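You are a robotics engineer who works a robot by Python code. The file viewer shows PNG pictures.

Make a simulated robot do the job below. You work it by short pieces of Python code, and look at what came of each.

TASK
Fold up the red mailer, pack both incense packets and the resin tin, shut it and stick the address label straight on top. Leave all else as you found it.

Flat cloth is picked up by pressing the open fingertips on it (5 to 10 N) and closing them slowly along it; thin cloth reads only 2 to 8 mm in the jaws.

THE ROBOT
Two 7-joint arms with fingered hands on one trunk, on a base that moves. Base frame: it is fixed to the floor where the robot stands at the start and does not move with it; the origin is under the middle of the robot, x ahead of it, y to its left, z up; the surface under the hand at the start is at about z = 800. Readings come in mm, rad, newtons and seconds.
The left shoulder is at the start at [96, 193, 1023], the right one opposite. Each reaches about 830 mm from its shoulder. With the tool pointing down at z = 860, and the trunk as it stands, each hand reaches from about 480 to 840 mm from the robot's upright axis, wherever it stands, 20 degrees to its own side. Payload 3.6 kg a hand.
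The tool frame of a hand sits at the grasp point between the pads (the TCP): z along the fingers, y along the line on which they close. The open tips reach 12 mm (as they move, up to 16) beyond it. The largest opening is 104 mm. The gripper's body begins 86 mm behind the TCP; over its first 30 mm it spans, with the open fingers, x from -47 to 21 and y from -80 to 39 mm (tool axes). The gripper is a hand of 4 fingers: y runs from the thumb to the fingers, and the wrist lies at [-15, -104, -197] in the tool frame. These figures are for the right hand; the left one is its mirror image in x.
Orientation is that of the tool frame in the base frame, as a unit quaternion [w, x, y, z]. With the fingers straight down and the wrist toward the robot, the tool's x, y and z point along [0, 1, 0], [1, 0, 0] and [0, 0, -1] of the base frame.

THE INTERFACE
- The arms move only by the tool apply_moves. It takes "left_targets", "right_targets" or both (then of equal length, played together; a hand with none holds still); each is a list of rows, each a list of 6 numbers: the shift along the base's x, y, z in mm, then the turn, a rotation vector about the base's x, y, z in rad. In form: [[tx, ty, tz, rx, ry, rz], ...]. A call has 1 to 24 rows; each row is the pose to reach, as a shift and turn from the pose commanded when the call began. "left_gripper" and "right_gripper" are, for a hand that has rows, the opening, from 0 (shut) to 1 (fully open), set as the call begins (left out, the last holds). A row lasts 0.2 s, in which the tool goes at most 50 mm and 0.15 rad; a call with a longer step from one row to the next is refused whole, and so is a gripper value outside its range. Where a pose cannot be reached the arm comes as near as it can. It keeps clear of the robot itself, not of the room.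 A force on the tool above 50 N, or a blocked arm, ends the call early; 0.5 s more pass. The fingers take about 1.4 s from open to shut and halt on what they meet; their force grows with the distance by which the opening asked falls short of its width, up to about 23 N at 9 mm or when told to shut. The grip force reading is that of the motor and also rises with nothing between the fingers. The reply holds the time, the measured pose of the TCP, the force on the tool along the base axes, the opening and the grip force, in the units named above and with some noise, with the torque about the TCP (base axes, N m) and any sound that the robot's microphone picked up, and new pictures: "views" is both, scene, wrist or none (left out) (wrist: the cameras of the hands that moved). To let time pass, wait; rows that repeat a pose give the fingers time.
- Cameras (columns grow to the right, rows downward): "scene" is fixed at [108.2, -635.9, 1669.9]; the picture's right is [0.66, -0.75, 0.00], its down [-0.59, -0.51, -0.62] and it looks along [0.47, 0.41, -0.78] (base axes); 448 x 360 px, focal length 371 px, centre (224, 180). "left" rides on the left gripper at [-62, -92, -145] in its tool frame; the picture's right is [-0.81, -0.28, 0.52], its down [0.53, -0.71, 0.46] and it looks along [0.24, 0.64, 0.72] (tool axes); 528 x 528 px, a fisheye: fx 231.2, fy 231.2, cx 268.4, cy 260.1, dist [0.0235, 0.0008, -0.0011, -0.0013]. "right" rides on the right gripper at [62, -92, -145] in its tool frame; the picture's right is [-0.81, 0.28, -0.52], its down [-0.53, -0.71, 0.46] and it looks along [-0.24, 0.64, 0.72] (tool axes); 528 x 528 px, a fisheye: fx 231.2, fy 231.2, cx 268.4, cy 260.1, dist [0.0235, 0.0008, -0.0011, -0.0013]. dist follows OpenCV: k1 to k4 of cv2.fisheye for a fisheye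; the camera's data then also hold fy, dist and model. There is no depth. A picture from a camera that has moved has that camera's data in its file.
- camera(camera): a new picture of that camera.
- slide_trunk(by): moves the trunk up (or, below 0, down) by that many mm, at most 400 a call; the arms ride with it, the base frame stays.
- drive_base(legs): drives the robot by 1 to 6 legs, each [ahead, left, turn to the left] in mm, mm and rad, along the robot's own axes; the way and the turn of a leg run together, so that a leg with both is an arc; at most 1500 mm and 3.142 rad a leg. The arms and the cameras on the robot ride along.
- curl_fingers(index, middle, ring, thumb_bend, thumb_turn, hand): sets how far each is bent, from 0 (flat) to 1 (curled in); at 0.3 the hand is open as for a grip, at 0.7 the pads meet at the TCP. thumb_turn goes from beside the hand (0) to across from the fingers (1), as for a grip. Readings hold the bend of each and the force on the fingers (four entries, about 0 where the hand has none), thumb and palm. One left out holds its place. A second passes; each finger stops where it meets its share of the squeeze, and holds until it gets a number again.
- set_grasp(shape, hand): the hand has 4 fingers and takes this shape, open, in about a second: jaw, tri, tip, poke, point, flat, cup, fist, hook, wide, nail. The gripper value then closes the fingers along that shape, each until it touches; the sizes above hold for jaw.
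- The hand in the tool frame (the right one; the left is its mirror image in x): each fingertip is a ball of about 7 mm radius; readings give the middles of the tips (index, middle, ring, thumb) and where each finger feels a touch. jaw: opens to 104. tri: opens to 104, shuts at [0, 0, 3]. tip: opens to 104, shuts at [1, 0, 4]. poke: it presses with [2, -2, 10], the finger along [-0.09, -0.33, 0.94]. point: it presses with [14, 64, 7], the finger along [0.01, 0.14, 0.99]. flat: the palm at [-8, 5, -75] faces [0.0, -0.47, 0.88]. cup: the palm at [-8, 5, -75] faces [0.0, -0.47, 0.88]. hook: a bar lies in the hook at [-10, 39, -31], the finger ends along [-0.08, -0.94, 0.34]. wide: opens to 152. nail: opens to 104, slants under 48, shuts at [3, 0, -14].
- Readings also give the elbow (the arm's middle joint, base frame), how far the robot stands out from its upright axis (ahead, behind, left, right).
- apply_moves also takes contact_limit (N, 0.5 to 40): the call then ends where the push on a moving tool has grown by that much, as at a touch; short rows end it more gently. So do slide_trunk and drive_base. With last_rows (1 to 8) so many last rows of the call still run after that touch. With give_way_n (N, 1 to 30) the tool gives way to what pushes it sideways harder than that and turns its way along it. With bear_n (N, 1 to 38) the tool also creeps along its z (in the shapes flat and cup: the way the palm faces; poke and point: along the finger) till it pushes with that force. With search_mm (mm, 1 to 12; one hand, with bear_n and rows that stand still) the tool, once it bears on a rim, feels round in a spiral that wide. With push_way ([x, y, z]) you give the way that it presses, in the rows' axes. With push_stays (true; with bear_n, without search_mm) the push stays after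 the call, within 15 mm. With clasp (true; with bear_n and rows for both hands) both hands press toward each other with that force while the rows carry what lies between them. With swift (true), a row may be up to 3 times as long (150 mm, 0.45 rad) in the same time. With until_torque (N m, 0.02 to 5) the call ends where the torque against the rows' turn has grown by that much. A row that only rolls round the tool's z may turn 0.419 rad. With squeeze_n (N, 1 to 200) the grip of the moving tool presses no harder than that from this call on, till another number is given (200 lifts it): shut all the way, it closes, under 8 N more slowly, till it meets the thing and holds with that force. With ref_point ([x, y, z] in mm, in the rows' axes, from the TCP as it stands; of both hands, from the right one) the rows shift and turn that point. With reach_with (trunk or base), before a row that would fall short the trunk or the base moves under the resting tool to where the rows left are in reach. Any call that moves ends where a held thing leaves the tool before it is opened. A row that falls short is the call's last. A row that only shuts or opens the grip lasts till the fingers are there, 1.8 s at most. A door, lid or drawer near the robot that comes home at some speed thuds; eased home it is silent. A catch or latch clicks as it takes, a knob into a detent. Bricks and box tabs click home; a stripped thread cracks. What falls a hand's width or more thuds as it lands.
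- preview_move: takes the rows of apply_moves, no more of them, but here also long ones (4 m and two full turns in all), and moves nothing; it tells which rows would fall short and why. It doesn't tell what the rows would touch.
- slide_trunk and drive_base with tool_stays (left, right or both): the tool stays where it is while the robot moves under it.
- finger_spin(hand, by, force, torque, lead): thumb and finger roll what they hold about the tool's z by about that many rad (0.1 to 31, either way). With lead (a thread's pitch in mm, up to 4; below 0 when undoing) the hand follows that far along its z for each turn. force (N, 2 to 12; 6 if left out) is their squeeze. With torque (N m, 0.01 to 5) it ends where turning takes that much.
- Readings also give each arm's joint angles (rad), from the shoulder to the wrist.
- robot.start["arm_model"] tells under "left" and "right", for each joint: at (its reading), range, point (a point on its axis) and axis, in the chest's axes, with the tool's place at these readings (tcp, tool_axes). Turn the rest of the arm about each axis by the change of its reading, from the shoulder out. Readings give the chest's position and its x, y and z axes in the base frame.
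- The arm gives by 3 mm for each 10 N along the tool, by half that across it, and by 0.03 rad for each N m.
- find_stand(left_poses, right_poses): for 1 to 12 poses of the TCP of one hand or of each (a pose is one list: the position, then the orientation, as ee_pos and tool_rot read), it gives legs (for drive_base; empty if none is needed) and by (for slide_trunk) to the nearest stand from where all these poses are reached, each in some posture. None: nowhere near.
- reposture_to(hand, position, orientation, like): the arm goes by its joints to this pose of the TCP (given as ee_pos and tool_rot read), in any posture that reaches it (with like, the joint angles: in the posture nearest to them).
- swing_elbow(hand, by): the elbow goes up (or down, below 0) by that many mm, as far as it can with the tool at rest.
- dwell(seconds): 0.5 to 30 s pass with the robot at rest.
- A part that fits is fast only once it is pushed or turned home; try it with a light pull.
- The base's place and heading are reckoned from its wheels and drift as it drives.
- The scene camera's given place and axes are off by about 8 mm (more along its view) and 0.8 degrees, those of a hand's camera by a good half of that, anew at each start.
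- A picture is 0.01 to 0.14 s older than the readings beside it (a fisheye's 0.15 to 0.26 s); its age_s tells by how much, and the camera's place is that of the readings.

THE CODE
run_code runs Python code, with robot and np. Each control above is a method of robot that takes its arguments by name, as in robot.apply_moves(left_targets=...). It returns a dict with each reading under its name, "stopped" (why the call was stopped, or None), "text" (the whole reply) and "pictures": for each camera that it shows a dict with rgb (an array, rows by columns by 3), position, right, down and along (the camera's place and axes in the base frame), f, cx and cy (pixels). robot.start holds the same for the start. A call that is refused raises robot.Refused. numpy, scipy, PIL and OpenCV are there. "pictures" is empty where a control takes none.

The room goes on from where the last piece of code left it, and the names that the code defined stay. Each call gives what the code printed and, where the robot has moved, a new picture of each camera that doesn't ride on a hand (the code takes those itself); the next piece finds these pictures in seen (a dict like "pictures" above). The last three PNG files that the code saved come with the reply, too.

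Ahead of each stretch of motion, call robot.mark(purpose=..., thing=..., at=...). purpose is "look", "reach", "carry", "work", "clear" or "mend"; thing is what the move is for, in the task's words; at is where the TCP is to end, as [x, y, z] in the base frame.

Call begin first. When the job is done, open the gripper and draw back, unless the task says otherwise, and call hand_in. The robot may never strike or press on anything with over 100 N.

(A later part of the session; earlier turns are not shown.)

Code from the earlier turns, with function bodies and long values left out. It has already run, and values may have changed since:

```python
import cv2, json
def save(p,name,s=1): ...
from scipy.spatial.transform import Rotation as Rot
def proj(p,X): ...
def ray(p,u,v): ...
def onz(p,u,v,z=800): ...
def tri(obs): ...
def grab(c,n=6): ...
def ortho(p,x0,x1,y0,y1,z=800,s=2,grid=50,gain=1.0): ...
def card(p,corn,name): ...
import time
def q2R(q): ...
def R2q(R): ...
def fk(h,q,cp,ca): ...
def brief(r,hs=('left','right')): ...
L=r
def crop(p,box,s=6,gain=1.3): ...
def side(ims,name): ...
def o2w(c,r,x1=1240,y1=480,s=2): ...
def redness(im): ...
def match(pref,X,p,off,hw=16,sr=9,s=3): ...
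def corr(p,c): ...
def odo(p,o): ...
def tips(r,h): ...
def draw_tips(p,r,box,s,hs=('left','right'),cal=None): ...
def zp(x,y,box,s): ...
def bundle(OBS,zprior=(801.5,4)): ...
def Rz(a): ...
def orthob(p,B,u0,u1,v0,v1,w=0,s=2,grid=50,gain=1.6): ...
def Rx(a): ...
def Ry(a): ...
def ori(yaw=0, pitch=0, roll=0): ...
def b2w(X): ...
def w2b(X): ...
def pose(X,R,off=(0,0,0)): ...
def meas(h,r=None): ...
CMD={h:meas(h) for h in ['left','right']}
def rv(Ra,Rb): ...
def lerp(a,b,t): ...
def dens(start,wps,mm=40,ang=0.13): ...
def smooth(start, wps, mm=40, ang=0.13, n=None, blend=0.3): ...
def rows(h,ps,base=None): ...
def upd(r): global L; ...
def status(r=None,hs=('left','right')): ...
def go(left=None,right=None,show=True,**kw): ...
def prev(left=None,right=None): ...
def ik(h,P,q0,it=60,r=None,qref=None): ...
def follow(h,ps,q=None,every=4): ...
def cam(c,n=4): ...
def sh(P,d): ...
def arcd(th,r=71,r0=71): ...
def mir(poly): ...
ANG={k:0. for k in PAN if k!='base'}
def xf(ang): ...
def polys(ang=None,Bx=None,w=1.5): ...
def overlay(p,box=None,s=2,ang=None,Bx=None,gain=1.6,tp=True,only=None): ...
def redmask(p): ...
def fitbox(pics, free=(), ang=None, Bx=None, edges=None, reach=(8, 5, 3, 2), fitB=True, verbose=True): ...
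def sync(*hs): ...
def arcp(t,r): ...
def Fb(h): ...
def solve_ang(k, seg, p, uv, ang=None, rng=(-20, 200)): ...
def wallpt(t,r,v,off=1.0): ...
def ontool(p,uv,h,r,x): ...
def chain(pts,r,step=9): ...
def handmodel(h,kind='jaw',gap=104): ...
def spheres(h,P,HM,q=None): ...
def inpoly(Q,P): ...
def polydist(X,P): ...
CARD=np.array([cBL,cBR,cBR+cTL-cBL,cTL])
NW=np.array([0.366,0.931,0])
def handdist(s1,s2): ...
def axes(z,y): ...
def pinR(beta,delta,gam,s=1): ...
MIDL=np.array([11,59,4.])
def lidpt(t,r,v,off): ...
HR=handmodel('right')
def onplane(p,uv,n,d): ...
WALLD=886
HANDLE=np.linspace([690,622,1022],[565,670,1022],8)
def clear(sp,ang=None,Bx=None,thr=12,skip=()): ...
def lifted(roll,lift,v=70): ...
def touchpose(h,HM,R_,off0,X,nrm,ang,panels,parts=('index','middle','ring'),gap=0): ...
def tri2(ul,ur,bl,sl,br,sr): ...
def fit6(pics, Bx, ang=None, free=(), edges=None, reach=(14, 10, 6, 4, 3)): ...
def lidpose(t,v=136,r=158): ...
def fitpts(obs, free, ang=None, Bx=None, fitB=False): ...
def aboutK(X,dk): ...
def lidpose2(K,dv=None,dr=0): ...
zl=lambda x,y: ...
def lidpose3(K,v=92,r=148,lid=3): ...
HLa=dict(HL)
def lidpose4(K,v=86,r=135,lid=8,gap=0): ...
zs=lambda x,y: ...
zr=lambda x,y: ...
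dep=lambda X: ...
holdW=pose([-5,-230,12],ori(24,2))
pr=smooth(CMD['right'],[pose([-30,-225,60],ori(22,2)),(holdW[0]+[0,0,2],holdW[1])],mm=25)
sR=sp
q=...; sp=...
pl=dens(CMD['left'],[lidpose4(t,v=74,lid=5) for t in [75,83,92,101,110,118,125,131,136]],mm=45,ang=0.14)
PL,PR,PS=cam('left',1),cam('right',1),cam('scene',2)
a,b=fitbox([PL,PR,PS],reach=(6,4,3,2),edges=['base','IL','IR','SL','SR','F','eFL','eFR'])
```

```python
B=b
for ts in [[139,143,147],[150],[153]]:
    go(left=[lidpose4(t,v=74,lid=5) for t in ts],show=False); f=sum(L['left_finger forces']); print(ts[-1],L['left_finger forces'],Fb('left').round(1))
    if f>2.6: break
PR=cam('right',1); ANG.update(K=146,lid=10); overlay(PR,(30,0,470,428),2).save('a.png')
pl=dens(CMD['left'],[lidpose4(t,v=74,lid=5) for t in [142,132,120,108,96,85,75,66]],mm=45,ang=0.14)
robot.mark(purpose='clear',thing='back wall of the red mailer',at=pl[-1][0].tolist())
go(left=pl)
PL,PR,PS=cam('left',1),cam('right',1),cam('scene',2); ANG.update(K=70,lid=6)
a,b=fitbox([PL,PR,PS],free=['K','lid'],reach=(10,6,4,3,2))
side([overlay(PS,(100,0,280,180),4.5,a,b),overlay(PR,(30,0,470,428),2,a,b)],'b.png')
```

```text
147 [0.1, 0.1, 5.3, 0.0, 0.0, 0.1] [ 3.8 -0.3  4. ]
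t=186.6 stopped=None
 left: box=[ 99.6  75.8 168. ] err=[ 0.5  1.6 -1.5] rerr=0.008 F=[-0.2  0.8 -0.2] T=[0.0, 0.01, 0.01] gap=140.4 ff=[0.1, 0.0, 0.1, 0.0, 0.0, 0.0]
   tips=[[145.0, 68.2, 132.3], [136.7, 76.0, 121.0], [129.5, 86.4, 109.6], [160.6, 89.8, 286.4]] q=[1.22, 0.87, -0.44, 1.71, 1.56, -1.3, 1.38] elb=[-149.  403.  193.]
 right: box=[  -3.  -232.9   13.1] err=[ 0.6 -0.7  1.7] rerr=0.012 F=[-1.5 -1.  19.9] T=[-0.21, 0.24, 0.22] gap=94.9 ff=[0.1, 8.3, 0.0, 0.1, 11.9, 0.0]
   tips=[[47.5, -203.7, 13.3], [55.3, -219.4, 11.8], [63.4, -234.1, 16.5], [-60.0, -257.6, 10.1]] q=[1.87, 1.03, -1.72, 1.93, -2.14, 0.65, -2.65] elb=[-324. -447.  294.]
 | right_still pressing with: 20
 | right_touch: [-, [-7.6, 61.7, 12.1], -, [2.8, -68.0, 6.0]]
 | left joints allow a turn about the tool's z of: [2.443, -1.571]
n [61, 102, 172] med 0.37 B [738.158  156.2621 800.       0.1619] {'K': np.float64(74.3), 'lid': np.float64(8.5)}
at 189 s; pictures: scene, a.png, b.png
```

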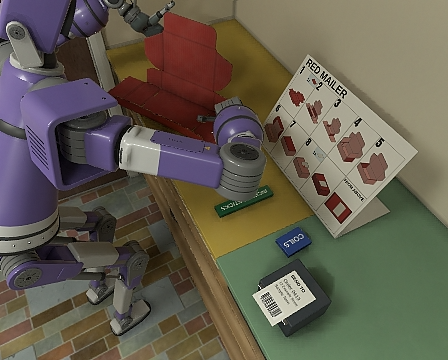

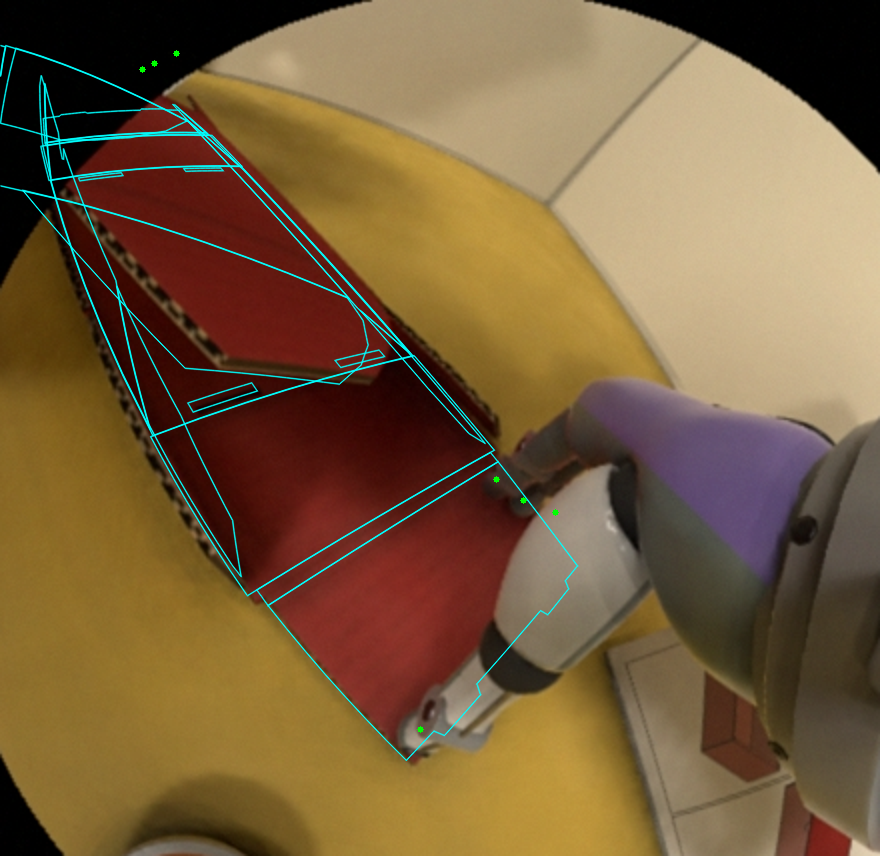

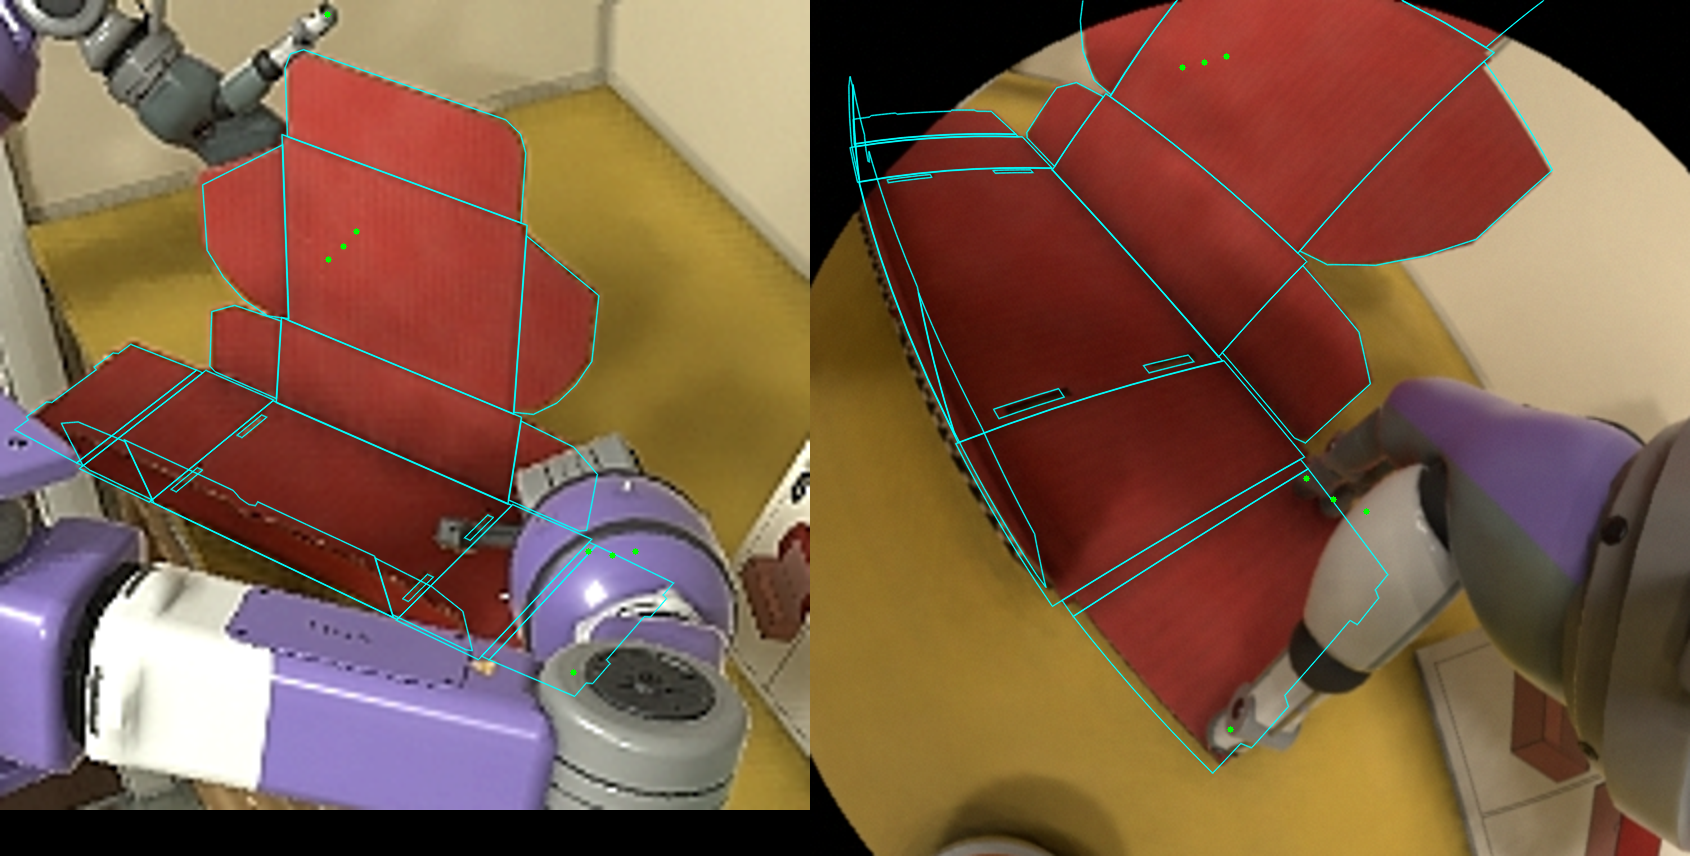

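```python
ANG.update(a); B=b
zs=lambda x,y: zp(x,y,(100,0),4.5); zr=lambda x,y: zp(x-810,y,(30,0),2)
print(solve_ang('F',[(-145.5,-113),(-145.5,113)],PS,zs(300,537),rng=(30,100)),solve_ang('F',[(-145.5,-183),(-145.5,113)],PR,zr(912,350),rng=(30,100)))
print(solve_ang('dL',[(213,167),(263,167)],PS,zs(198,190),rng=(10,100)))
def handmodel2(h,kind,gap=104):
    D=handmodel(h,'nailc'); m=-1 if h=='left' else 1
    if kind=='tipopen': F={'index':[(10,30,-79),(5,47,-37),(2,53,-13),(-0.5,57.6,1.5)],'thumb':[(0,-42,-51),(0,-54,-18),(1,-60,2)]}
    if kind=='nail': F={'index':[(10,30,-79),(6,59,-42),(3,47,-21),(1.4,29.3,-14.1)],'thumb':[(0,-36,-55),(1,-45,-26),(1.7,-30.4,-15)]}
    for k,v in F.items(): D[k]=np.array(chain(v,8.3))*[m,1,1,1]
    D['thenar']=np.array(chain([(0,-33,-95),F['thumb'][0]],13))*[m,1,1,1]
    return D
HLt=handmodel2('left','tipopen'); HLn=handmodel2('left','nail'); HRt=handmodel2('right','tipopen'); HRn=handmodel2('right','nail')
sync()
holdB=pose([-14,-74,13],ori(52,1))
pr=smooth(CMD['right'],[pose([-4,-226,55],ori(26,2)),pose([-14,-150,50],ori(42,1)),pose([-14,-80,40],ori(52,1)),holdB],mm=25)
q=np.array(L['right_joint angles'])
for P in pr:
    q,e,er,pts=ik('right',P,q); sp=spheres('right',P,HR,q); print(q.round(2),round(e),clear(sp,skip=['base','SR','PR','IR']))
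sRb=sp
cl=CMD['left']; out1=(cl[0]-cl[1][:,2]*60,cl[1])
pl=smooth(cl,[out1,pose([140,215,110],pinR(-5,40,40),MIDL)],mm=25)
q=np.array(L['left_joint angles'])
for P in pl:
    q,e,er,pts=ik('left',P,q); sp=spheres('left',P,HLa,q); print(q.round(2),round(e),pts[3].round(0),clear(sp),'/',clear(spheres('left',P,HLt)))
prev(left=pl+[pl[-1]]*max(0,len(pr)-len(pl)),right=pr+[pr[-1]]*max(0,len(pl)-len(pr)))
```

```text
(np.float64(0.15769713291736298), np.float64(70.0)) (np.float64(0.6124349938319571), np.float64(73.0))
(np.float64(0.37785083253915386), np.float64(43.0))
[ 1.92  1.05 -1.71  1.97 -2.06  0.69 -2.7 ] 0 
[ 1.96  1.04 -1.71  2.   -1.99  0.72 -2.76] 0 
[ 1.97  1.   -1.72  2.   -1.95  0.72 -2.82] 0 
[ 1.97  0.96 -1.72  2.   -1.92  0.72 -2.87] 0 
[ 1.97  0.91 -1.73  2.   -1.9   0.72 -2.9 ] 0 
[ 1.97  0.85 -1.73  1.99 -1.89  0.72 -2.93] 0 
[ 1.96  0.79 -1.73  1.97 -1.89  0.72 -2.95] 0 
[ 1.94  0.74 -1.74  1.95 -1.9   0.71 -2.96] 0 
[ 1.9   0.71 -1.76  1.92 -1.95  0.68 -2.94] 0 index-table:3 middle-table:2 ring-table:6 thumb-table:2
[ 1.23  0.9  -0.41  1.67  1.61 -1.33  1.32] 0 [ 522.  537. 1000.]  / thumb-dL:9
[ 1.24  0.92 -0.39  1.63  1.63 -1.35  1.29] 0 [ 519.  543. 1006.]  forearm-handle:41 / 
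[ 1.21  0.98 -0.37  1.66  1.61 -1.34  1.28] 0 [ 507.  555. 1013.]  forearm-handle:34 / thumb-dL:12
[ 1.14  1.06 -0.35  1.76  1.55 -1.28  1.32] 0 [ 486.  571. 1022.]  forearm-handle:36 / thumb-dL:7
[ 1.05  1.15 -0.33  1.86  1.47 -1.2   1.38] 0 [ 464.  585. 1033.]  forearm-handle:41 / 
[ 0.95  1.24 -0.31  1.96  1.37 -1.12  1.46] 0 [ 443.  598. 1049.]  / 
every row is in reach
left fingertips at the last pose, as now bent (base frame): [[852.0, 382.0, 922.0], [842.0, 390.0, 911.0], [833.0, 401.0, 902.0], [838.0, 354.0, 1075.0]]
right fingertips at the last pose, as now bent (base frame): [[758.0, 132.0, 799.0], [773.0, 126.0, 797.0], [789.0, 118.0, 801.0], [705.0, 26.0, 800.0]]
at 192 s; pictures: scene
```

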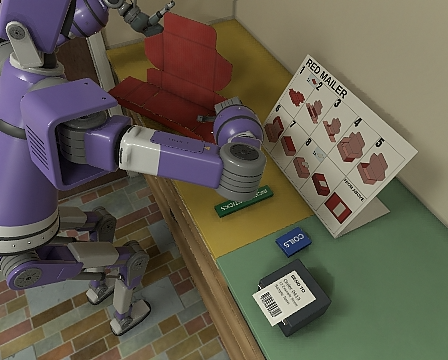

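```python
import re
ANG.update(F=71.5,dL=43)
def sync2(h,R=None):
    # true commanded place from the preview's fingertips; rotation as last commanded
    t=robot.preview_move(**{h+'_targets':[[0,0,0,0,0,0.]]})['text']
    T=np.array(json.loads(re.search(h+r' fingertips[^\[]*(\[\[.*?\]\])',t).group(1)))
    R=CMD[h][1] if R is None else R
    CMD[h]=((T-np.array(L[h+'_fingertips'])@R.T).mean(0),R)
    print(h,'cmd-meas',((CMD[h][0]-meas(h)[0])@Rz(B[3])).round(1),'fit',np.abs(T-np.array(L[h+'_fingertips'])@R.T-CMD[h][0]).max().round(1))
sync2('right',holdW[1]); sync2('left')
holdB=pose([-12,-76,14],ori(48,1))
pr=smooth(CMD['right'],[pose([-4,-226,50],ori(26,2)),pose([-12,-150,48],ori(40,1)),pose([-12,-82,40],ori(48,1)),holdB],mm=25)
cl=CMD['left']; pl=smooth(cl,[(cl[0]-cl[1][:,2]*60,cl[1]),pose([150,205,105],pinR(-8,42,42),MIDL)],mm=25)
prev(left=pl+[pl[-1]]*max(0,len(pr)-len(pl)),right=pr+[pr[-1]]*max(0,len(pl)-len(pr)))
print(clear(spheres('left',pl[-1],HLa)),'/',clear(spheres('left',pl[-1],HLt)))
robot.mark(purpose='reach',thing='base of the red mailer (right hand), back left ear (left hand)',at=holdB[0].tolist())
go(left=pl,right=pr,right_gripper=1.0,show=False)
go(right=[CMD['right']]*4,bear_n=18,push_stays=True,show=False); Rhold=holdB[1]
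upd(robot.set_grasp(shape='nail',hand='left')); status()
PL,PR,PS=cam('left',1),cam('right',1),cam('scene',2)
a,b=fitbox([PL,PR,PS],free=['K','lid'],reach=(8,6,4,3,2)); ANG.update(a); B=b
side([overlay(PL,(60,60,528,528),1.8),overlay(PR,(30,0,498,468),1.8)],'a.png')
```

```text
right cmd-meas [ -1.8  -1.3 -12.4] fit 0.9
left cmd-meas [ 0.6 -1.   0.7] fit 1.4
every row is in reach
left fingertips at the last pose, as now bent (base frame): [[863.0, 374.0, 916.0], [853.0, 382.0, 905.0], [843.0, 395.0, 897.0], [854.0, 341.0, 1068.0]]
right fingertips at the last pose, as now bent (base frame): [[765.0, 131.0, 812.0], [780.0, 123.0, 811.0], [795.0, 115.0, 815.0], [705.0, 27.0, 813.0]]
 / thumb-dL:6
t=199.8 stopped=None
 left: box=[106.4 182.5 146.3] err=[-0.1 -1.4  5.4] rerr=0.014 F=[-0.5  0.1  3.1] T=[-0.01, 0.15, 0.0] gap=101.4 ff=[0.1, 0.0, 0.0, 0.1, 9.4, 0.1]
   tips=[[154.6, 195.7, 119.0], [103.0, 218.3, 170.6], [91.1, 232.9, 168.4], [57.1, 155.2, 189.3]] q=[1.11, 1.16, -0.41, 1.9, 1.35, -1.23, 1.45] elb=[-197.  470.  236.]
 right: box=[-12.5 -75.1  12.7] err=[-2.2 -0.2 -0.5] rerr=0.005 F=[-4.3 -2.9 19.7] T=[0.25, -0.31, -0.04] gap=102.9 ff=[0.1, 13.2, 0.1, 0.0, 6.7, 0.0]
   tips=[[21.2, -27.5, 12.6], [35.4, -38.7, 11.3], [48.3, -48.6, 15.8], [-52.5, -120.3, 8.1]] q=[1.88, 0.72, -1.74, 1.94, -2.06, 0.69, -2.82] elb=[-239. -394.  277.]
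 | left_touch: [-, -, -, [-10.7, -77.1, 1.7]]
 | right_still pressing with: 18
 | right_touch: [-, [-8.1, 62.1, 11.3], -, [-0.4, -59.9, 6.8]]
n [122, 200, 120] med 0.37 B [742.6877 157.1677 800.       0.1694] {'K': np.float64(73.4), 'lid': np.float64(3.1)}
at 200 s; pictures: scene, a.png
```

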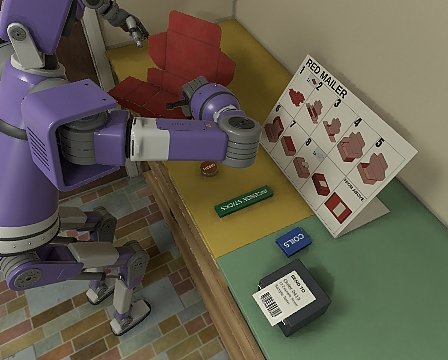

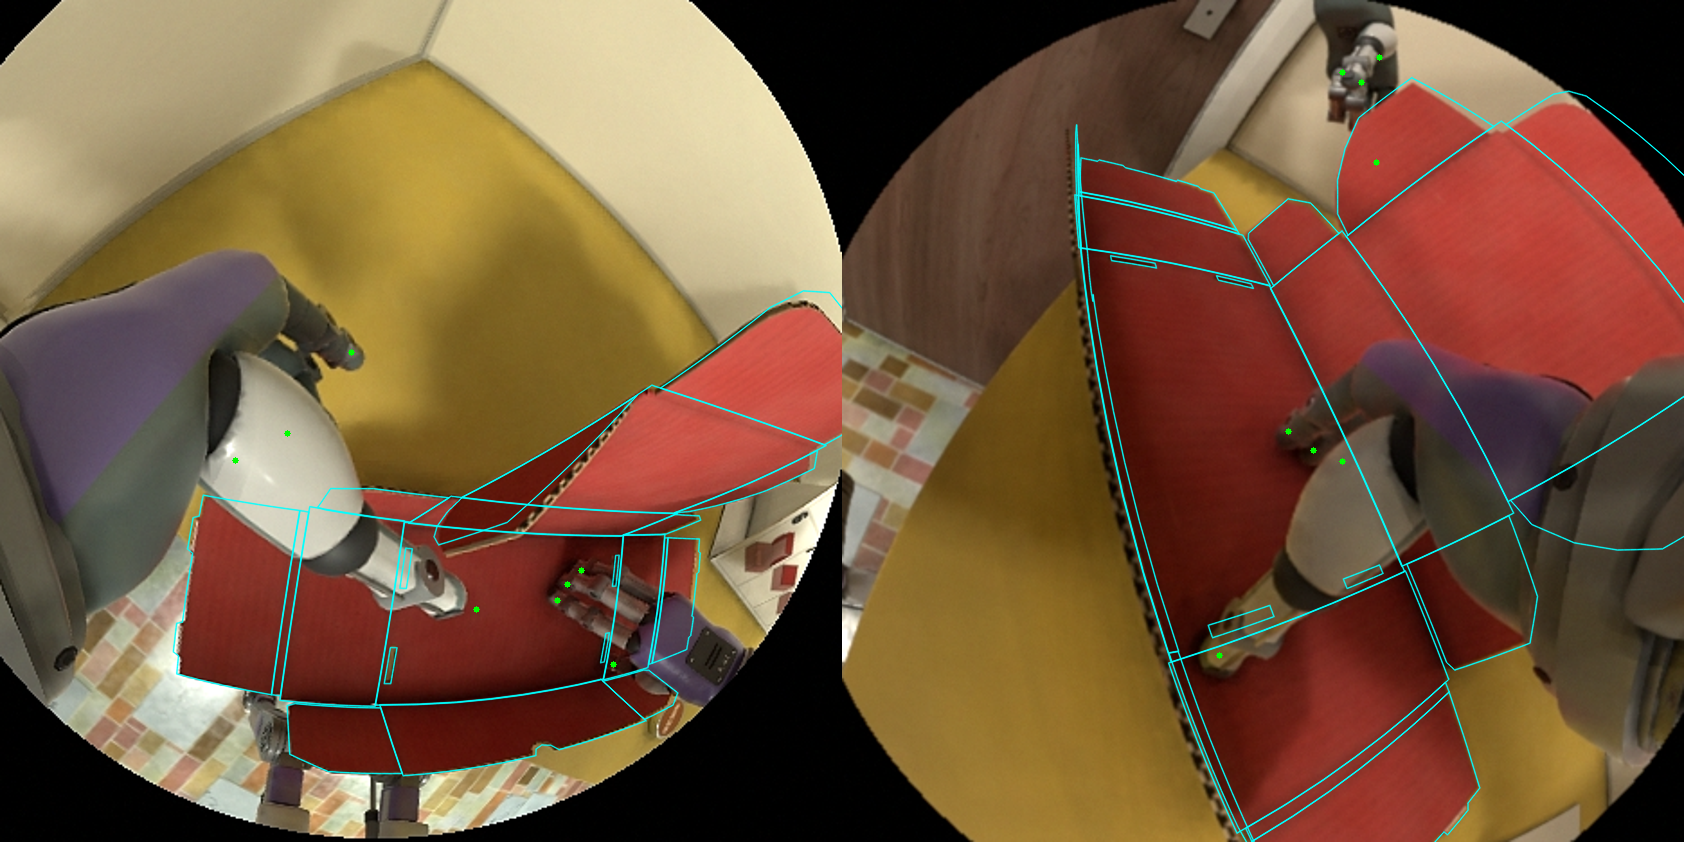

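```python
IDXL=np.array([0.5,57.6,1.5])
def panelpt(k,flat,ang,w):
    R_,t_=xf(ang)[k]; return R_@np.array([flat[0],flat[1],w])+t_
def mind(sp,PP,parts,panels):
    best=(1e9,'','')
    for k in parts:
        v=sp[k]
        for n in panels:
            d=(polydist(v[:,:3],PP[n])-v[:,3]).min()-0.8
            if d<best[0]: best=(round(d),k,n)
    return best
def earpose(h,HM,ear,phi,lean,R_,off,hh=44,s=52):
    wall=ear[1]; sg=1 if wall=='K' else -1; sv=1 if ear[2]=='L' else -1
    A=dict(ANG); A[wall]=lean; A[ear]=phi
    X=panelpt(ear,(sg*(74.5+hh),sv*(113+s)),A,0.8); n=panelpt(ear,(sg*(74.5+hh),sv*(113+s)),A,-0.2)-X
    return touchpose(h,HM,R_,off,X,n,A,[ear],parts=('index',)),A
STK=[(0,74),(25,86),(60,88),(90,84),(120,76),(148,68)]
sRb=spheres('right',meas('right'),HR,L['right_joint angles'])
others=['middle','ring','thumb','thenar','palm','cam','flange']
res=[]
for yaw in (0,-20,-40,-60):
  for pit in (-25,-12,0):
    for rol in (-15,-28,-40):
        R_=ori(yaw,pit,rol); worst=(1e9,)
        for phi,K in STK:
            P,A=earpose('left',HLt,'eKL',phi,K,R_,IDXL); sp=spheres('left',P,HLt); PP=polys(dict(A,lid=6),None,0.8)
            m=min(mind(sp,PP,others,['eKL','dL','lid','K','F','eFL','SL','IL']),mind(sp,PP,['index'],['dL','lid','K']),handdist(sp,sRb))
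            worst=min(worst,m+(phi,))
        res.append((worst,yaw,pit,rol))
for r_ in sorted(res,reverse=True)[:8]: print(r_)
print(w2b(pose([0,0,0],ori(0,0,-30))[0]-100*pose([0,0,0],ori(0,0,-30))[1][:,2]))
```

```text
((3, 'palm', 'dL', 148), 0, -25, -40)
((2, 'thumb', 'eFL', 90), 0, -12, -28)
((2, 'palm', 'dL', 148), -40, 0, -15)
((2, 'palm', 'dL', 60), -20, -12, -15)
((2, 'index', 'dL', 60), 0, -12, -15)
((1, 'thumb', 'eFL', 90), 0, -12, -40)
((-1, 'palm', 'dL', 148), -20, -12, -40)
((-2, 'thumb', 'eFL', 90), -20, 0, -15)
[-0.     50.     86.6025]
at 200 s; pictures: none, as the robot has not moved
```

```python
import itertools
def search(h,HM,off,ear,ST,grid,sOther,obst,hh=46,s=55,lid=6,pen=0.06,capd=14):
    tab=[]
    for phi,K in ST:
        row=[]
        for g in grid:
            R_=ori(*g)
            wall=ear[1]; sg=1 if wall=='K' else -1; sv=1 if ear[2]=='L' else -1
            A=dict(ANG,lid=lid); A[wall]=K; A[ear]=phi
            X=panelpt(ear,(sg*(74.5+hh),sv*(113+s)),A,0.8); n=panelpt(ear,(sg*(74.5+hh),sv*(113+s)),A,-0.2)-X
            PP=polys(A,None,0.8); d=9.
            for _ in range(3):
                P=pose(X+n*(d+(20 if _==0 else 0)),R_,off); v=spheres(h,P,{'index':HM['index']})['index']; d+=(20 if _==0 else 0)-((polydist(v[:,:3],PP[ear])-v[:,3]).min()-0.8)
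            P=pose(X+n*d,R_,off); sp=spheres(h,P,HM)
            m=min(mind(sp,PP,others,obst+[ear]),mind(sp,PP,['index'],obst),handdist(sp,sOther),(round((polydist(sp['wrist'][:,:3],CARD)-58).min())-15,'wrist','card'),(round(min((polydist(sp[k][:,:3],CARD)-sp[k][:,3]).min() for k in others))-10,'hand','card'))
            row.append((m,P,d))
        tab.append(row)
    G=np.array(grid,float); D=np.linalg.norm(G[:,None]-G[None],axis=2)
    cost=lambda row: np.array([(capd-min(m[0],capd))**1.5/4+0.1*abs(d-9) for m,P,d in row])
    C=cost(tab[0]); back=[]
    for row in tab[1:]:
        M=C[:,None]+pen*D+0.002*D**2; back.append(M.argmin(0)); C=M.min(0)+cost(row)
    j=C.argmin(); path=[j]
    for bk in back[::-1]: j=bk[j]; path.append(j)
    out=[]
    for (phi,K),row,j in zip(ST,tab,path[::-1]): print(phi,K,grid[j],row[j][0],round(row[j][2])); out.append(row[j][1])
    return out
grid=list(itertools.product((10,-10,-30,-50,-70),(-24,-12,0,12),(10,-5,-20,-35)))
STK=[(0,74),(25,85),(55,88),(85,86),(115,78),(145,69)]
t0=time.time()
eKLp=search('left',HLt,IDXL,'eKL',STK,grid,sRb,['dL','lid','K','F','eFL','SL','IL','base']); print(time.time()-t0)
```

```text
0 74 (10, -24, -35) (11, 'middle', 'eKL') 12
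25 85 (10, -24, -35) (15, 'middle', 'eKL') 9
55 88 (10, -24, -35) (23, 'middle', 'eKL') 9
85 86 (10, -24, -35) (14, 'palm', 'dL') 9
115 78 (10, -24, -35) (14, 'palm', 'dL') 9
145 69 (10, -24, -35) (18, 'palm', 'dL') 9
33.2841317653656
at 200 s; pictures: none, as the robot has not moved
```

```python
Rek=ori(10,-24,-35)
STK2=[(0,74),(12,80),(25,85),(40,87),(55,88),(70,87),(85,86),(100,82),(115,78),(130,74),(143,70)]
pe=[earpose('left',HLt,'eKL',phi,K,Rek,IDXL,46,55)[0] for phi,K in STK2]
sync2('left')
pa=smooth(CMD['left'],[pose([150,205,105],ori(-30,5,-35),IDXL),sh(pe[0],[16,4,25]),sh(pe[0],[10,0,0])],mm=30)
q=np.array(L['left_joint angles'])
for P in pa:
    q,e,er,pts=ik('left',P,q); print(q.round(2),round(e),w2b(P[0]+P[1]@IDXL).round(0),pts[3].round(0),clear(spheres('left',P,HLt,q)))
for P,(phi,K) in list(zip(pe,STK2))[::2]:
    q,e,er,pts=ik('left',P,q); print(phi,q.round(2),round(e),w2b(P[0]+P[1]@IDXL).round(0),pts[3].round(0),clear(spheres('left',P,HLt,q),dict(ANG,K=K,eKL=phi)))
prev(left=pa+pe)
ANG['eKL']=80
STF=[(0,72),(25,84),(55,88),(85,86),(115,80),(145,72)]
grid=list(itertools.product((10,-15,-40,-65),(-30,-20,-10,0),(10,-5,-20,-35)))
eFLp=search('left',HLt,IDXL,'eFL',STF,grid,sRb,['dL','lid','K','F','eKL','SL','IL','base'])
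ANG['eKL']=0
```

```text
left cmd-meas [ 0.3  4.9 -8.3] fit 14.7
[ 1.04  1.2  -0.39  1.87  1.39 -1.14  1.27] 0 [154. 203. 110.] [ 456.  589. 1041.]  forearm-handle:40
[ 1.    1.21 -0.37  1.85  1.44 -1.07  1.1 ] 0 [156. 204. 109.] [ 450.  592. 1042.]  forearm-handle:32
[ 0.96  1.22 -0.35  1.82  1.51 -1.02  0.92] 0 [157. 204. 109.] [ 445.  594. 1042.]  forearm-handle:25
[ 0.93  1.22 -0.33  1.79  1.57 -0.99  0.73] 0 [157. 204. 108.] [ 442.  594. 1040.]  forearm-handle:17
[ 0.9   1.22 -0.31  1.75  1.64 -0.97  0.54] 0 [156. 204. 107.] [ 440.  594. 1037.]  wrist-handle:45 forearm-handle:10
[ 0.88  1.2  -0.29  1.72  1.71 -0.98  0.36] 0 [154. 203. 105.] [ 439.  592. 1033.]  wrist-handle:35 forearm-handle:3
[ 0.87  1.19 -0.28  1.7   1.73 -1.    0.22] 0 [145. 198.  97.] [ 439.  590. 1028.]  wrist-handle:31 forearm-handle:1
[ 0.89  1.2  -0.34  1.78  1.65 -1.    0.43] 0 [135. 188.  86.] [ 440.  592. 1032.]  forearm-handle:14
[ 0.92  1.21 -0.39  1.83  1.57 -1.02  0.64] 0 [127. 181.  78.] [ 443.  592. 1034.]  forearm-handle:25
[ 0.95  1.19 -0.43  1.88  1.49 -1.06  0.83] 0 [118. 174.  66.] [ 447.  590. 1032.]  forearm-handle:35
[ 0.92  1.18 -0.46  1.9   1.43 -1.03  0.9 ] 0 [109. 168.  42.] [ 445.  587. 1024.] index-eKL:9 middle-eKL:11 forearm-handle:42
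0 [ 0.88  1.21 -0.45  1.94  1.43 -1.01  0.92] 0 [ 99. 168.  42.] [ 438.  592. 1031.] index-eKL:0 middle-eKL:11 forearm-handle:45
25 [ 0.75  1.34 -0.4   2.08  1.44 -0.9   1.01] 0 [ 64. 167.  48.] [ 417.  607. 1062.] index-eKL:0
55 [ 0.69  1.39 -0.4   2.2   1.36 -0.84  1.14] 0 [ 36. 152.  49.] [ 410.  611. 1075.] index-eKL:0
85 [ 0.74  1.32 -0.42  2.27  1.25 -0.93  1.26] 0 [ 24. 127.  51.] [ 417.  605. 1054.] index-eKL:0
115 [ 0.86  1.16 -0.47  2.26  1.18 -1.09  1.3 ] 0 [31. 98. 57.] [ 440.  585. 1016.] index-eKL:0
143 [ 0.97  1.03 -0.52  2.19  1.13 -1.18  1.3 ] 0 [52. 75. 58.] [467. 562. 990.] index-eKL:0
every row is in reach
left fingertips at the last pose, as now bent (base frame): [[781.0, 234.0, 861.0], [732.0, 267.0, 913.0], [726.0, 285.0, 911.0], [673.0, 224.0, 900.0]]
0 72 (-65, 0, 10) (17, 'middle', 'eFL') 9
25 84 (-65, 0, 10) (23, 'middle', 'eFL') 9
55 88 (-65, 0, 10) (27, 'middle', 'eFL') 9
85 86 (-65, 0, 10) (27, 'middle', 'eFL') 9
115 80 (-65, 0, 10) (24, 'middle', 'eFL') 9
145 72 (-65, 0, 10) (20, 'middle', 'eFL') 9
at 200 s; pictures: scene
```

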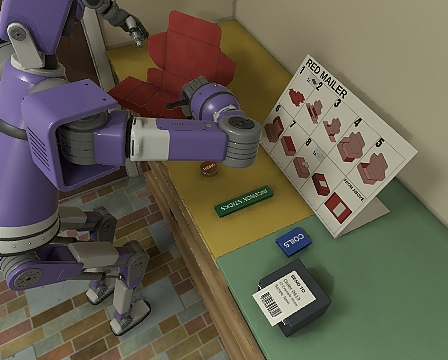

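```python
CMD['left']=pl[-1]
c=CMD['left']; tg=sh(pe[0],[10,0,0]); X0_=w2b(c[0]+c[1]@IDXL); X1_=w2b(tg[0]+tg[1]@IDXL); print(X0_,X1_)
Rb0=Rz(B[3]).T@c[1]
def viaR(t): return Rot.from_rotvec(rv(Rb0,Rek)*t).as_matrix()@Rb0
pa=smooth(c,[pose([138,200,100],viaR(0.5),IDXL),pose([120,178,72],viaR(0.95),IDXL),tg],mm=25)
q=np.array(L['left_joint angles'])
for P in pa:
    q,e,er,pts=ik('left',P,q); print(q.round(2),round(e),w2b(P[0]+P[1]@IDXL).round(0),pts[3].round(0),clear(spheres('left',P,HLt,q)))
```

```text
[151.5198 198.7342 113.4908] [109.099  168.      42.0001]
[ 1.06  1.19 -0.4   1.88  1.4  -1.18  1.27] 0 [145. 200. 106.] [ 458.  589. 1041.]  forearm-handle:43
[ 1.02  1.21 -0.4   1.87  1.45 -1.15  1.12] 0 [136. 196.  97.] [ 453.  591. 1041.]  forearm-handle:38
[ 0.99  1.2  -0.41  1.88  1.47 -1.12  0.99] 0 [126. 186.  81.] [ 451.  590. 1036.]  forearm-handle:36
[ 0.95  1.18 -0.43  1.88  1.46 -1.09  0.91] 0 [117. 175.  63.] [ 449.  588. 1029.]  forearm-handle:38
[ 0.91  1.17 -0.45  1.9   1.42 -1.04  0.9 ] 0 [109. 168.  42.] [ 445.  586. 1023.] index-eKL:9 middle-eKL:11 forearm-handle:43
at 200 s; pictures: none, as the robot has not moved
```

```python
robot.mark(purpose='reach',thing='back left ear of the red mailer',at=pa[-1][0].tolist())
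go(left=pa,show=False); print(L['left_elbow'],L['left_finger forces'])
robot.mark(purpose='work',thing='back left ear of the red mailer',at=pe[-1][0].tolist())
go(left=pe[:8])
PL,PR,PS=cam('left',1),cam('right',1),cam('scene',1); ANG.update(K=82,eKL=100)
side([overlay(PL,(60,60,528,528),1.8),overlay(PR,(90,0,400,310),2.7)],'a.png')
```

```text
[445.2, 589.1, 1023.9] [0.1, 0.1, 0.0, 0.0, 0.0, 0.0]
t=205.2 stopped=None
 left: box=[-27.6 115.7  75.4] err=[ 0.4 -1.5  0.3] rerr=0.011 F=[0.3 1.1 0.7] T=[0.05, 0.01, 0.1] gap=97.1 ff=[0.9, 0.0, 0.0, 0.0, 0.0, 0.0]
   tips=[[26.5, 109.5, 55.8], [-18.4, 150.9, 106.3], [-21.5, 168.6, 104.1], [-84.1, 118.0, 92.9]] q=[0.78, 1.23, -0.42, 2.28, 1.19, -1.02, 1.3] elb=[-236.  486.  231.]
 right: box=[-15.2 -74.3  11.5] err=[ 0.3  0.8 -1.7] rerr=0.009 F=[-0.9 -1.4 16.8] T=[0.09, -0.16, -0.02] gap=96.4 ff=[0.0, 10.0, 0.0, 0.0, 7.2, 0.0]
   tips=[[18.8, -26.9, 11.1], [32.4, -37.0, 9.5], [45.8, -48.2, 14.3], [-55.0, -119.0, 8.3]] q=[1.89, 0.71, -1.74, 1.94, -2.05, 0.7, -2.82] elb=[-247. -391.  275.]
 | left_touch: [[-4.2, 65.8, 6.8], -, -, -]
 | right_still pressing with: 18
 | right_touch: [-, [-8.0, 62.9, 10.7], -, [1.7, -63.8, 6.2]]
 | left joints allow a turn about the tool's z of: [3.84, -2.094]
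at 207 s; pictures: scene, a.png
```

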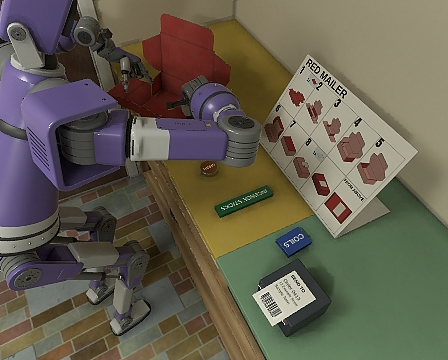

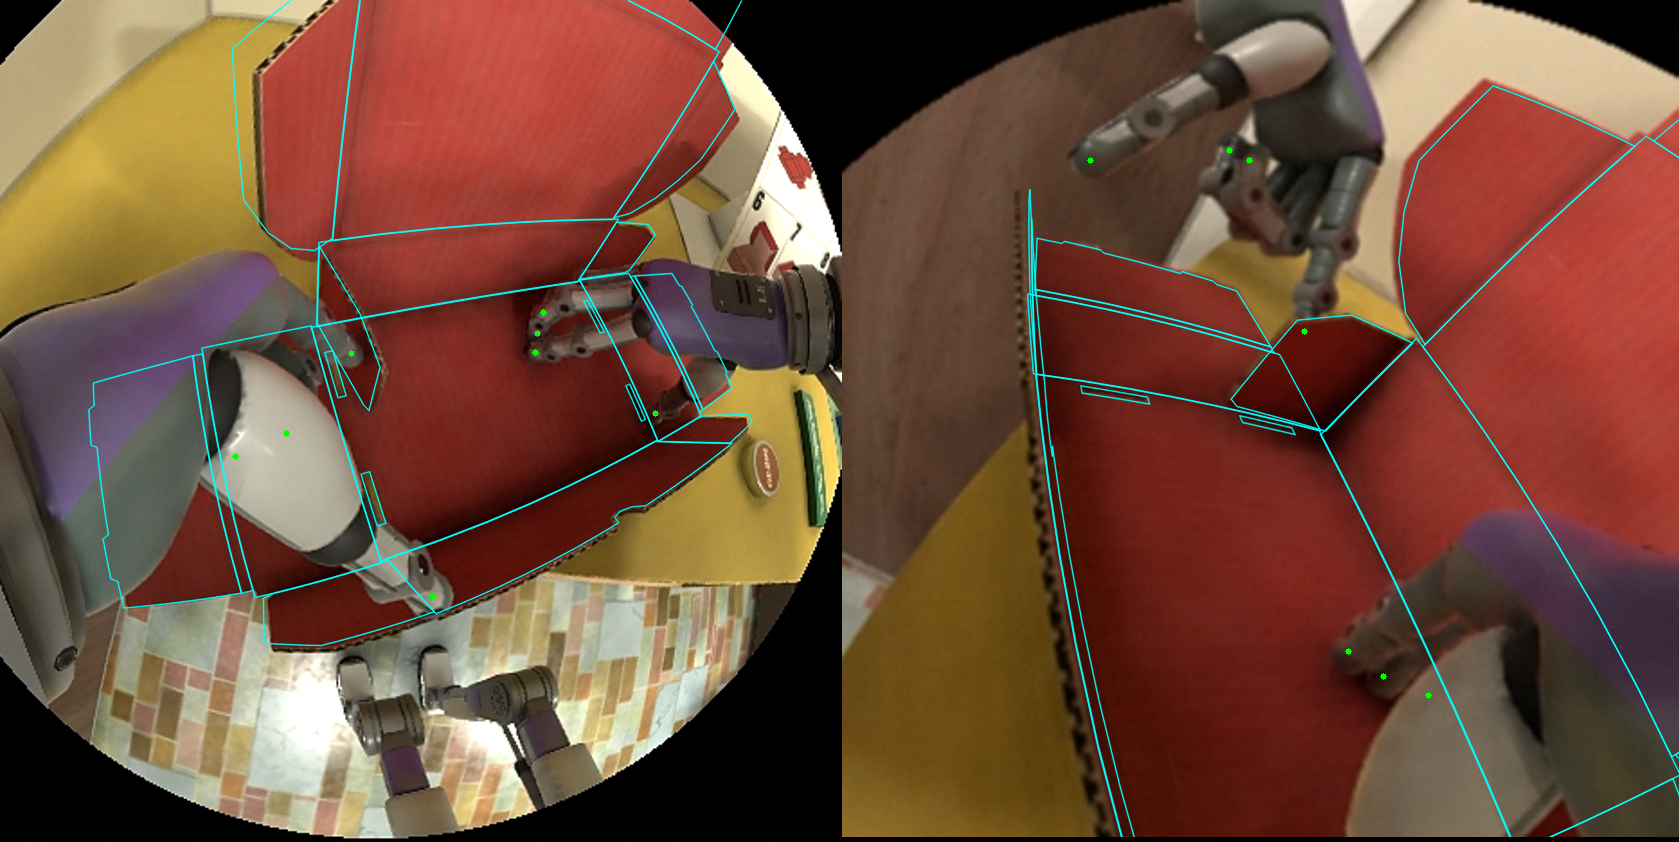

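```python
go(left=pe[8:])
PL,PR=cam('left',1),cam('right',1); ANG.update(K=70,eKL=143)
side([overlay(PL,(60,60,528,528),1.8),overlay(PR,(90,0,400,310),2.7)],'a.png')
```

```text
t=210.3 stopped=None
 left: box=[-0.  78.7 79.3] err=[ 1.5 -0.6  0.4] rerr=0.004 F=[-0.2 -0.4  1.3] T=[0.03, 0.02, 0.04] gap=95.7 ff=[0.4, 0.0, 0.1, 0.0, 0.1, 0.0]
   tips=[[45.2, 71.8, 60.1], [9.5, 113.7, 110.1], [6.5, 131.5, 108.0], [-56.5, 81.2, 97.1]] q=[0.97, 1.02, -0.52, 2.19, 1.12, -1.19, 1.31] elb=[-204.  445.  186.]
 right: box=[-14.7 -73.8  11.6] err=[ 0.8  1.2 -1.6] rerr=0.005 F=[ 1.1  0.8 17.2] T=[0.12, -0.15, -0.1] gap=96.0 ff=[0.1, 10.0, 0.0, 0.0, 6.8, 0.0]
   tips=[[19.4, -26.6, 11.4], [34.0, -37.6, 9.3], [46.4, -47.9, 14.6], [-54.6, -118.5, 8.2]] q=[1.88, 0.71, -1.74, 1.94, -2.06, 0.7, -2.82] elb=[-247. -391.  275.]
 | left_touch: [[-3.9, 56.0, 10.0], -, -, -]
 | right_still pressing with: 18
 | right_touch: [-, [-8.1, 61.5, 10.4], -, [2.4, -63.5, 7.2]]
 | left joints allow a turn about the tool's z of: [3.84, -2.094]
at 212 s; pictures: scene, a.png
```

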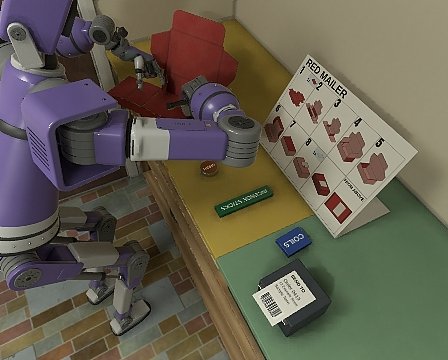

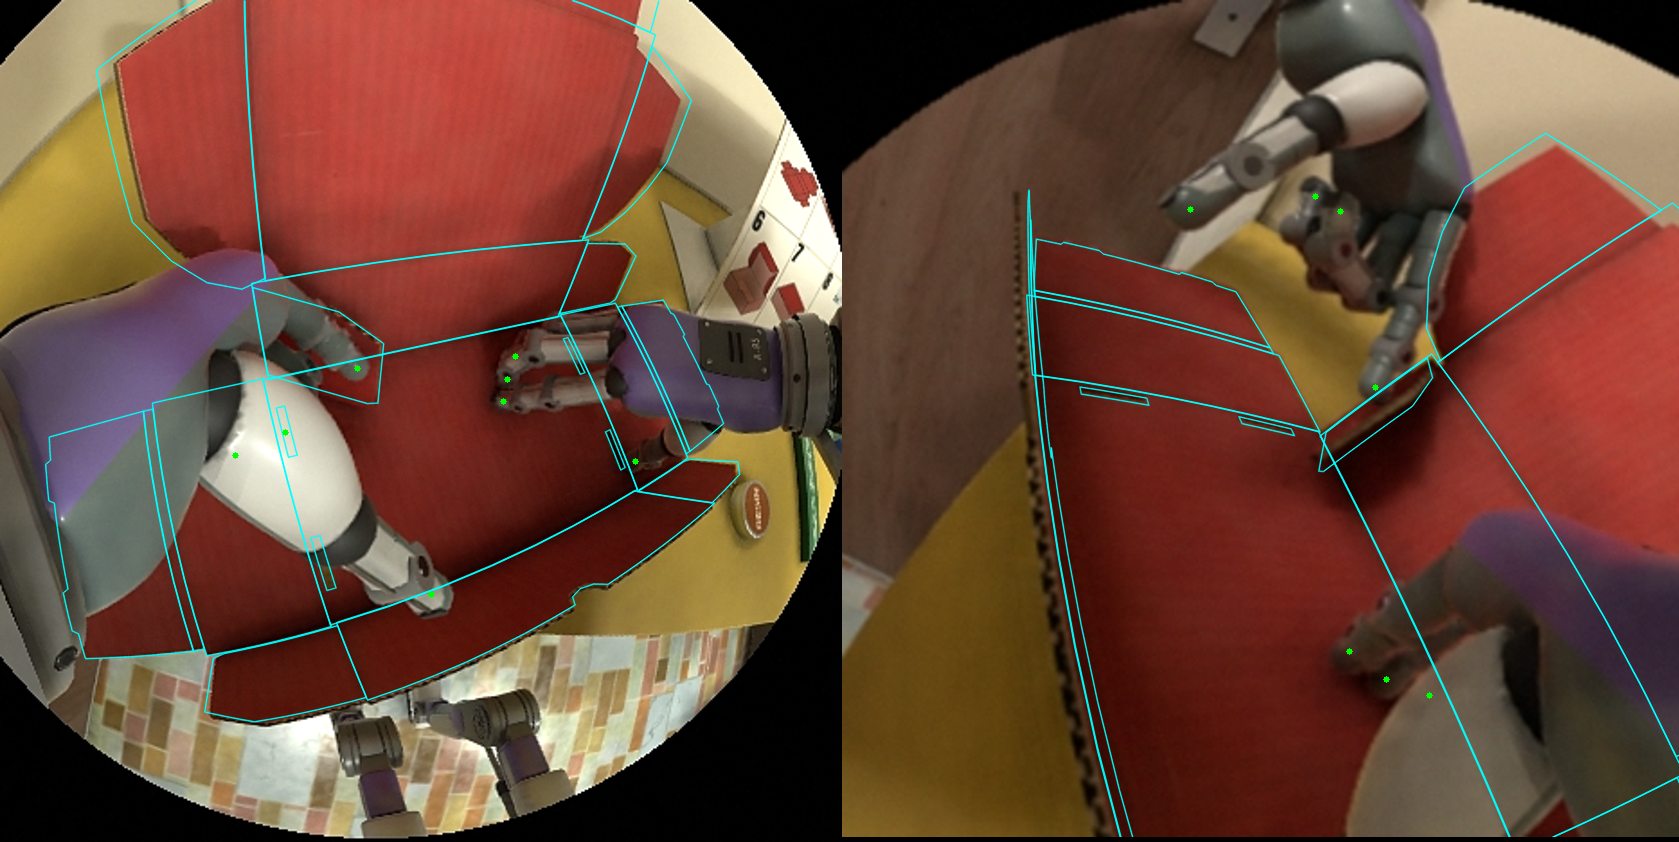

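```python
back=[earpose('left',HLt,'eKL',phi,K,Rek,IDXL,46,55)[0] for phi,K in [(125,72),(105,74),(85,74),(66,74)]]
go(left=back,show=False); print(L['left_finger forces'])
PL,PR=cam('left',1),cam('right',1); ANG.update(K=73,eKL=78,lid=3,F=69)
side([overlay(PL,(60,60,528,528),1.8),overlay(PR,(90,0,400,310),2.7)],'a.png')
def armok(h,P,HM,q0):
    q,e,er,pts=ik(h,P,q0); sp=spheres(h,P,{'wrist':HM['wrist'],'cam':HM['cam']},q); v=np.vstack(list(sp.values()))
    return q,e,round((np.linalg.norm(v[:,None,:3]-HANDLE[None],axis=2)-v[:,None,3]-10).min()),round((WALLD-v[:,:3]@NW-v[:,3]).min())
q0=np.array(L['left_joint angles'])
for g in [(-65,0,10),(-80,0,0),(-90,-5,0),(-90,-12,-10),(-70,-15,-10),(-100,-10,0),(-50,-20,-20),(-80,-20,-5)]:
    o=[];q=q0
    for phi,F in STF[::2]+STF[-1:]:
        P,A=earpose('left',HLt,'eFL',phi,F,ori(*g),IDXL,46,55); q,e,hd_,wl=armok('left',P,HLt,q); sp=spheres('left',P,HLt); PP=polys(A,None,0.8)
        o.append((round(q[3],2),round(e),hd_,wl,min(mind(sp,PP,others,['eFL','dL','lid','K','F','eKL','SL','IL']),mind(sp,PP,['index'],['eKL','F']),handdist(sp,sRb))[0]))
    print(g,[tuple(float(x) for x in t) for t in o])
```

```text
[0.0, 0.1, 0.0, 0.0, 0.0, 0.0]
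(-65, 0, 10) [(2.51, 18.0, 114.0, 115.0, 17.0), (2.45, 0.0, 116.0, 106.0, 27.0), (2.47, 0.0, 131.0, 97.0, 24.0), (2.51, 7.0, 146.0, 103.0, 20.0)]
(-80, 0, 0) [(2.36, 0.0, 89.0, 108.0, 14.0), (2.17, 0.0, 60.0, 100.0, 25.0), (2.2, 0.0, 82.0, 118.0, 26.0), (2.29, 0.0, 83.0, 122.0, 28.0)]
(-90, -5, 0) [(2.3, 0.0, 84.0, 101.0, 14.0), (2.1, 0.0, 61.0, 113.0, 23.0), (2.11, 0.0, 73.0, 125.0, 24.0), (2.2, 0.0, 77.0, 130.0, 29.0)]
(-90, -12, -10) [(2.21, 0.0, 71.0, 103.0, 12.0), (1.96, 0.0, 64.0, 119.0, 20.0), (1.95, 0.0, 74.0, 135.0, 19.0), (2.04, 0.0, 81.0, 141.0, 31.0)]
(-70, -15, -10) [(2.35, 0.0, 90.0, 99.0, 13.0), (2.12, 0.0, 72.0, 114.0, 22.0), (2.12, 0.0, 71.0, 130.0, 22.0), (2.2, 0.0, 78.0, 136.0, 29.0)]
(-100, -10, 0) [(2.26, 0.0, 76.0, 100.0, 13.0), (2.04, 0.0, 67.0, 116.0, 20.0), (2.03, 0.0, 71.0, 132.0, 25.0), (2.12, 0.0, 78.0, 138.0, 30.0)]
(-50, -20, -20) [(2.33, 0.0, 88.0, 99.0, 12.0), (2.1, 0.0, 68.0, 114.0, 24.0), (2.1, 0.0, 72.0, 129.0, 24.0), (2.18, 0.0, 78.0, 135.0, 29.0)]
(-80, -20, -5) [(2.36, 0.0, 89.0, 101.0, 13.0), (2.12, 0.0, 61.0, 116.0, 20.0), (2.1, 0.0, 74.0, 135.0, 26.0), (2.17, 0.0, 84.0, 144.0, 28.0)]
at 217 s; pictures: scene, a.png
```

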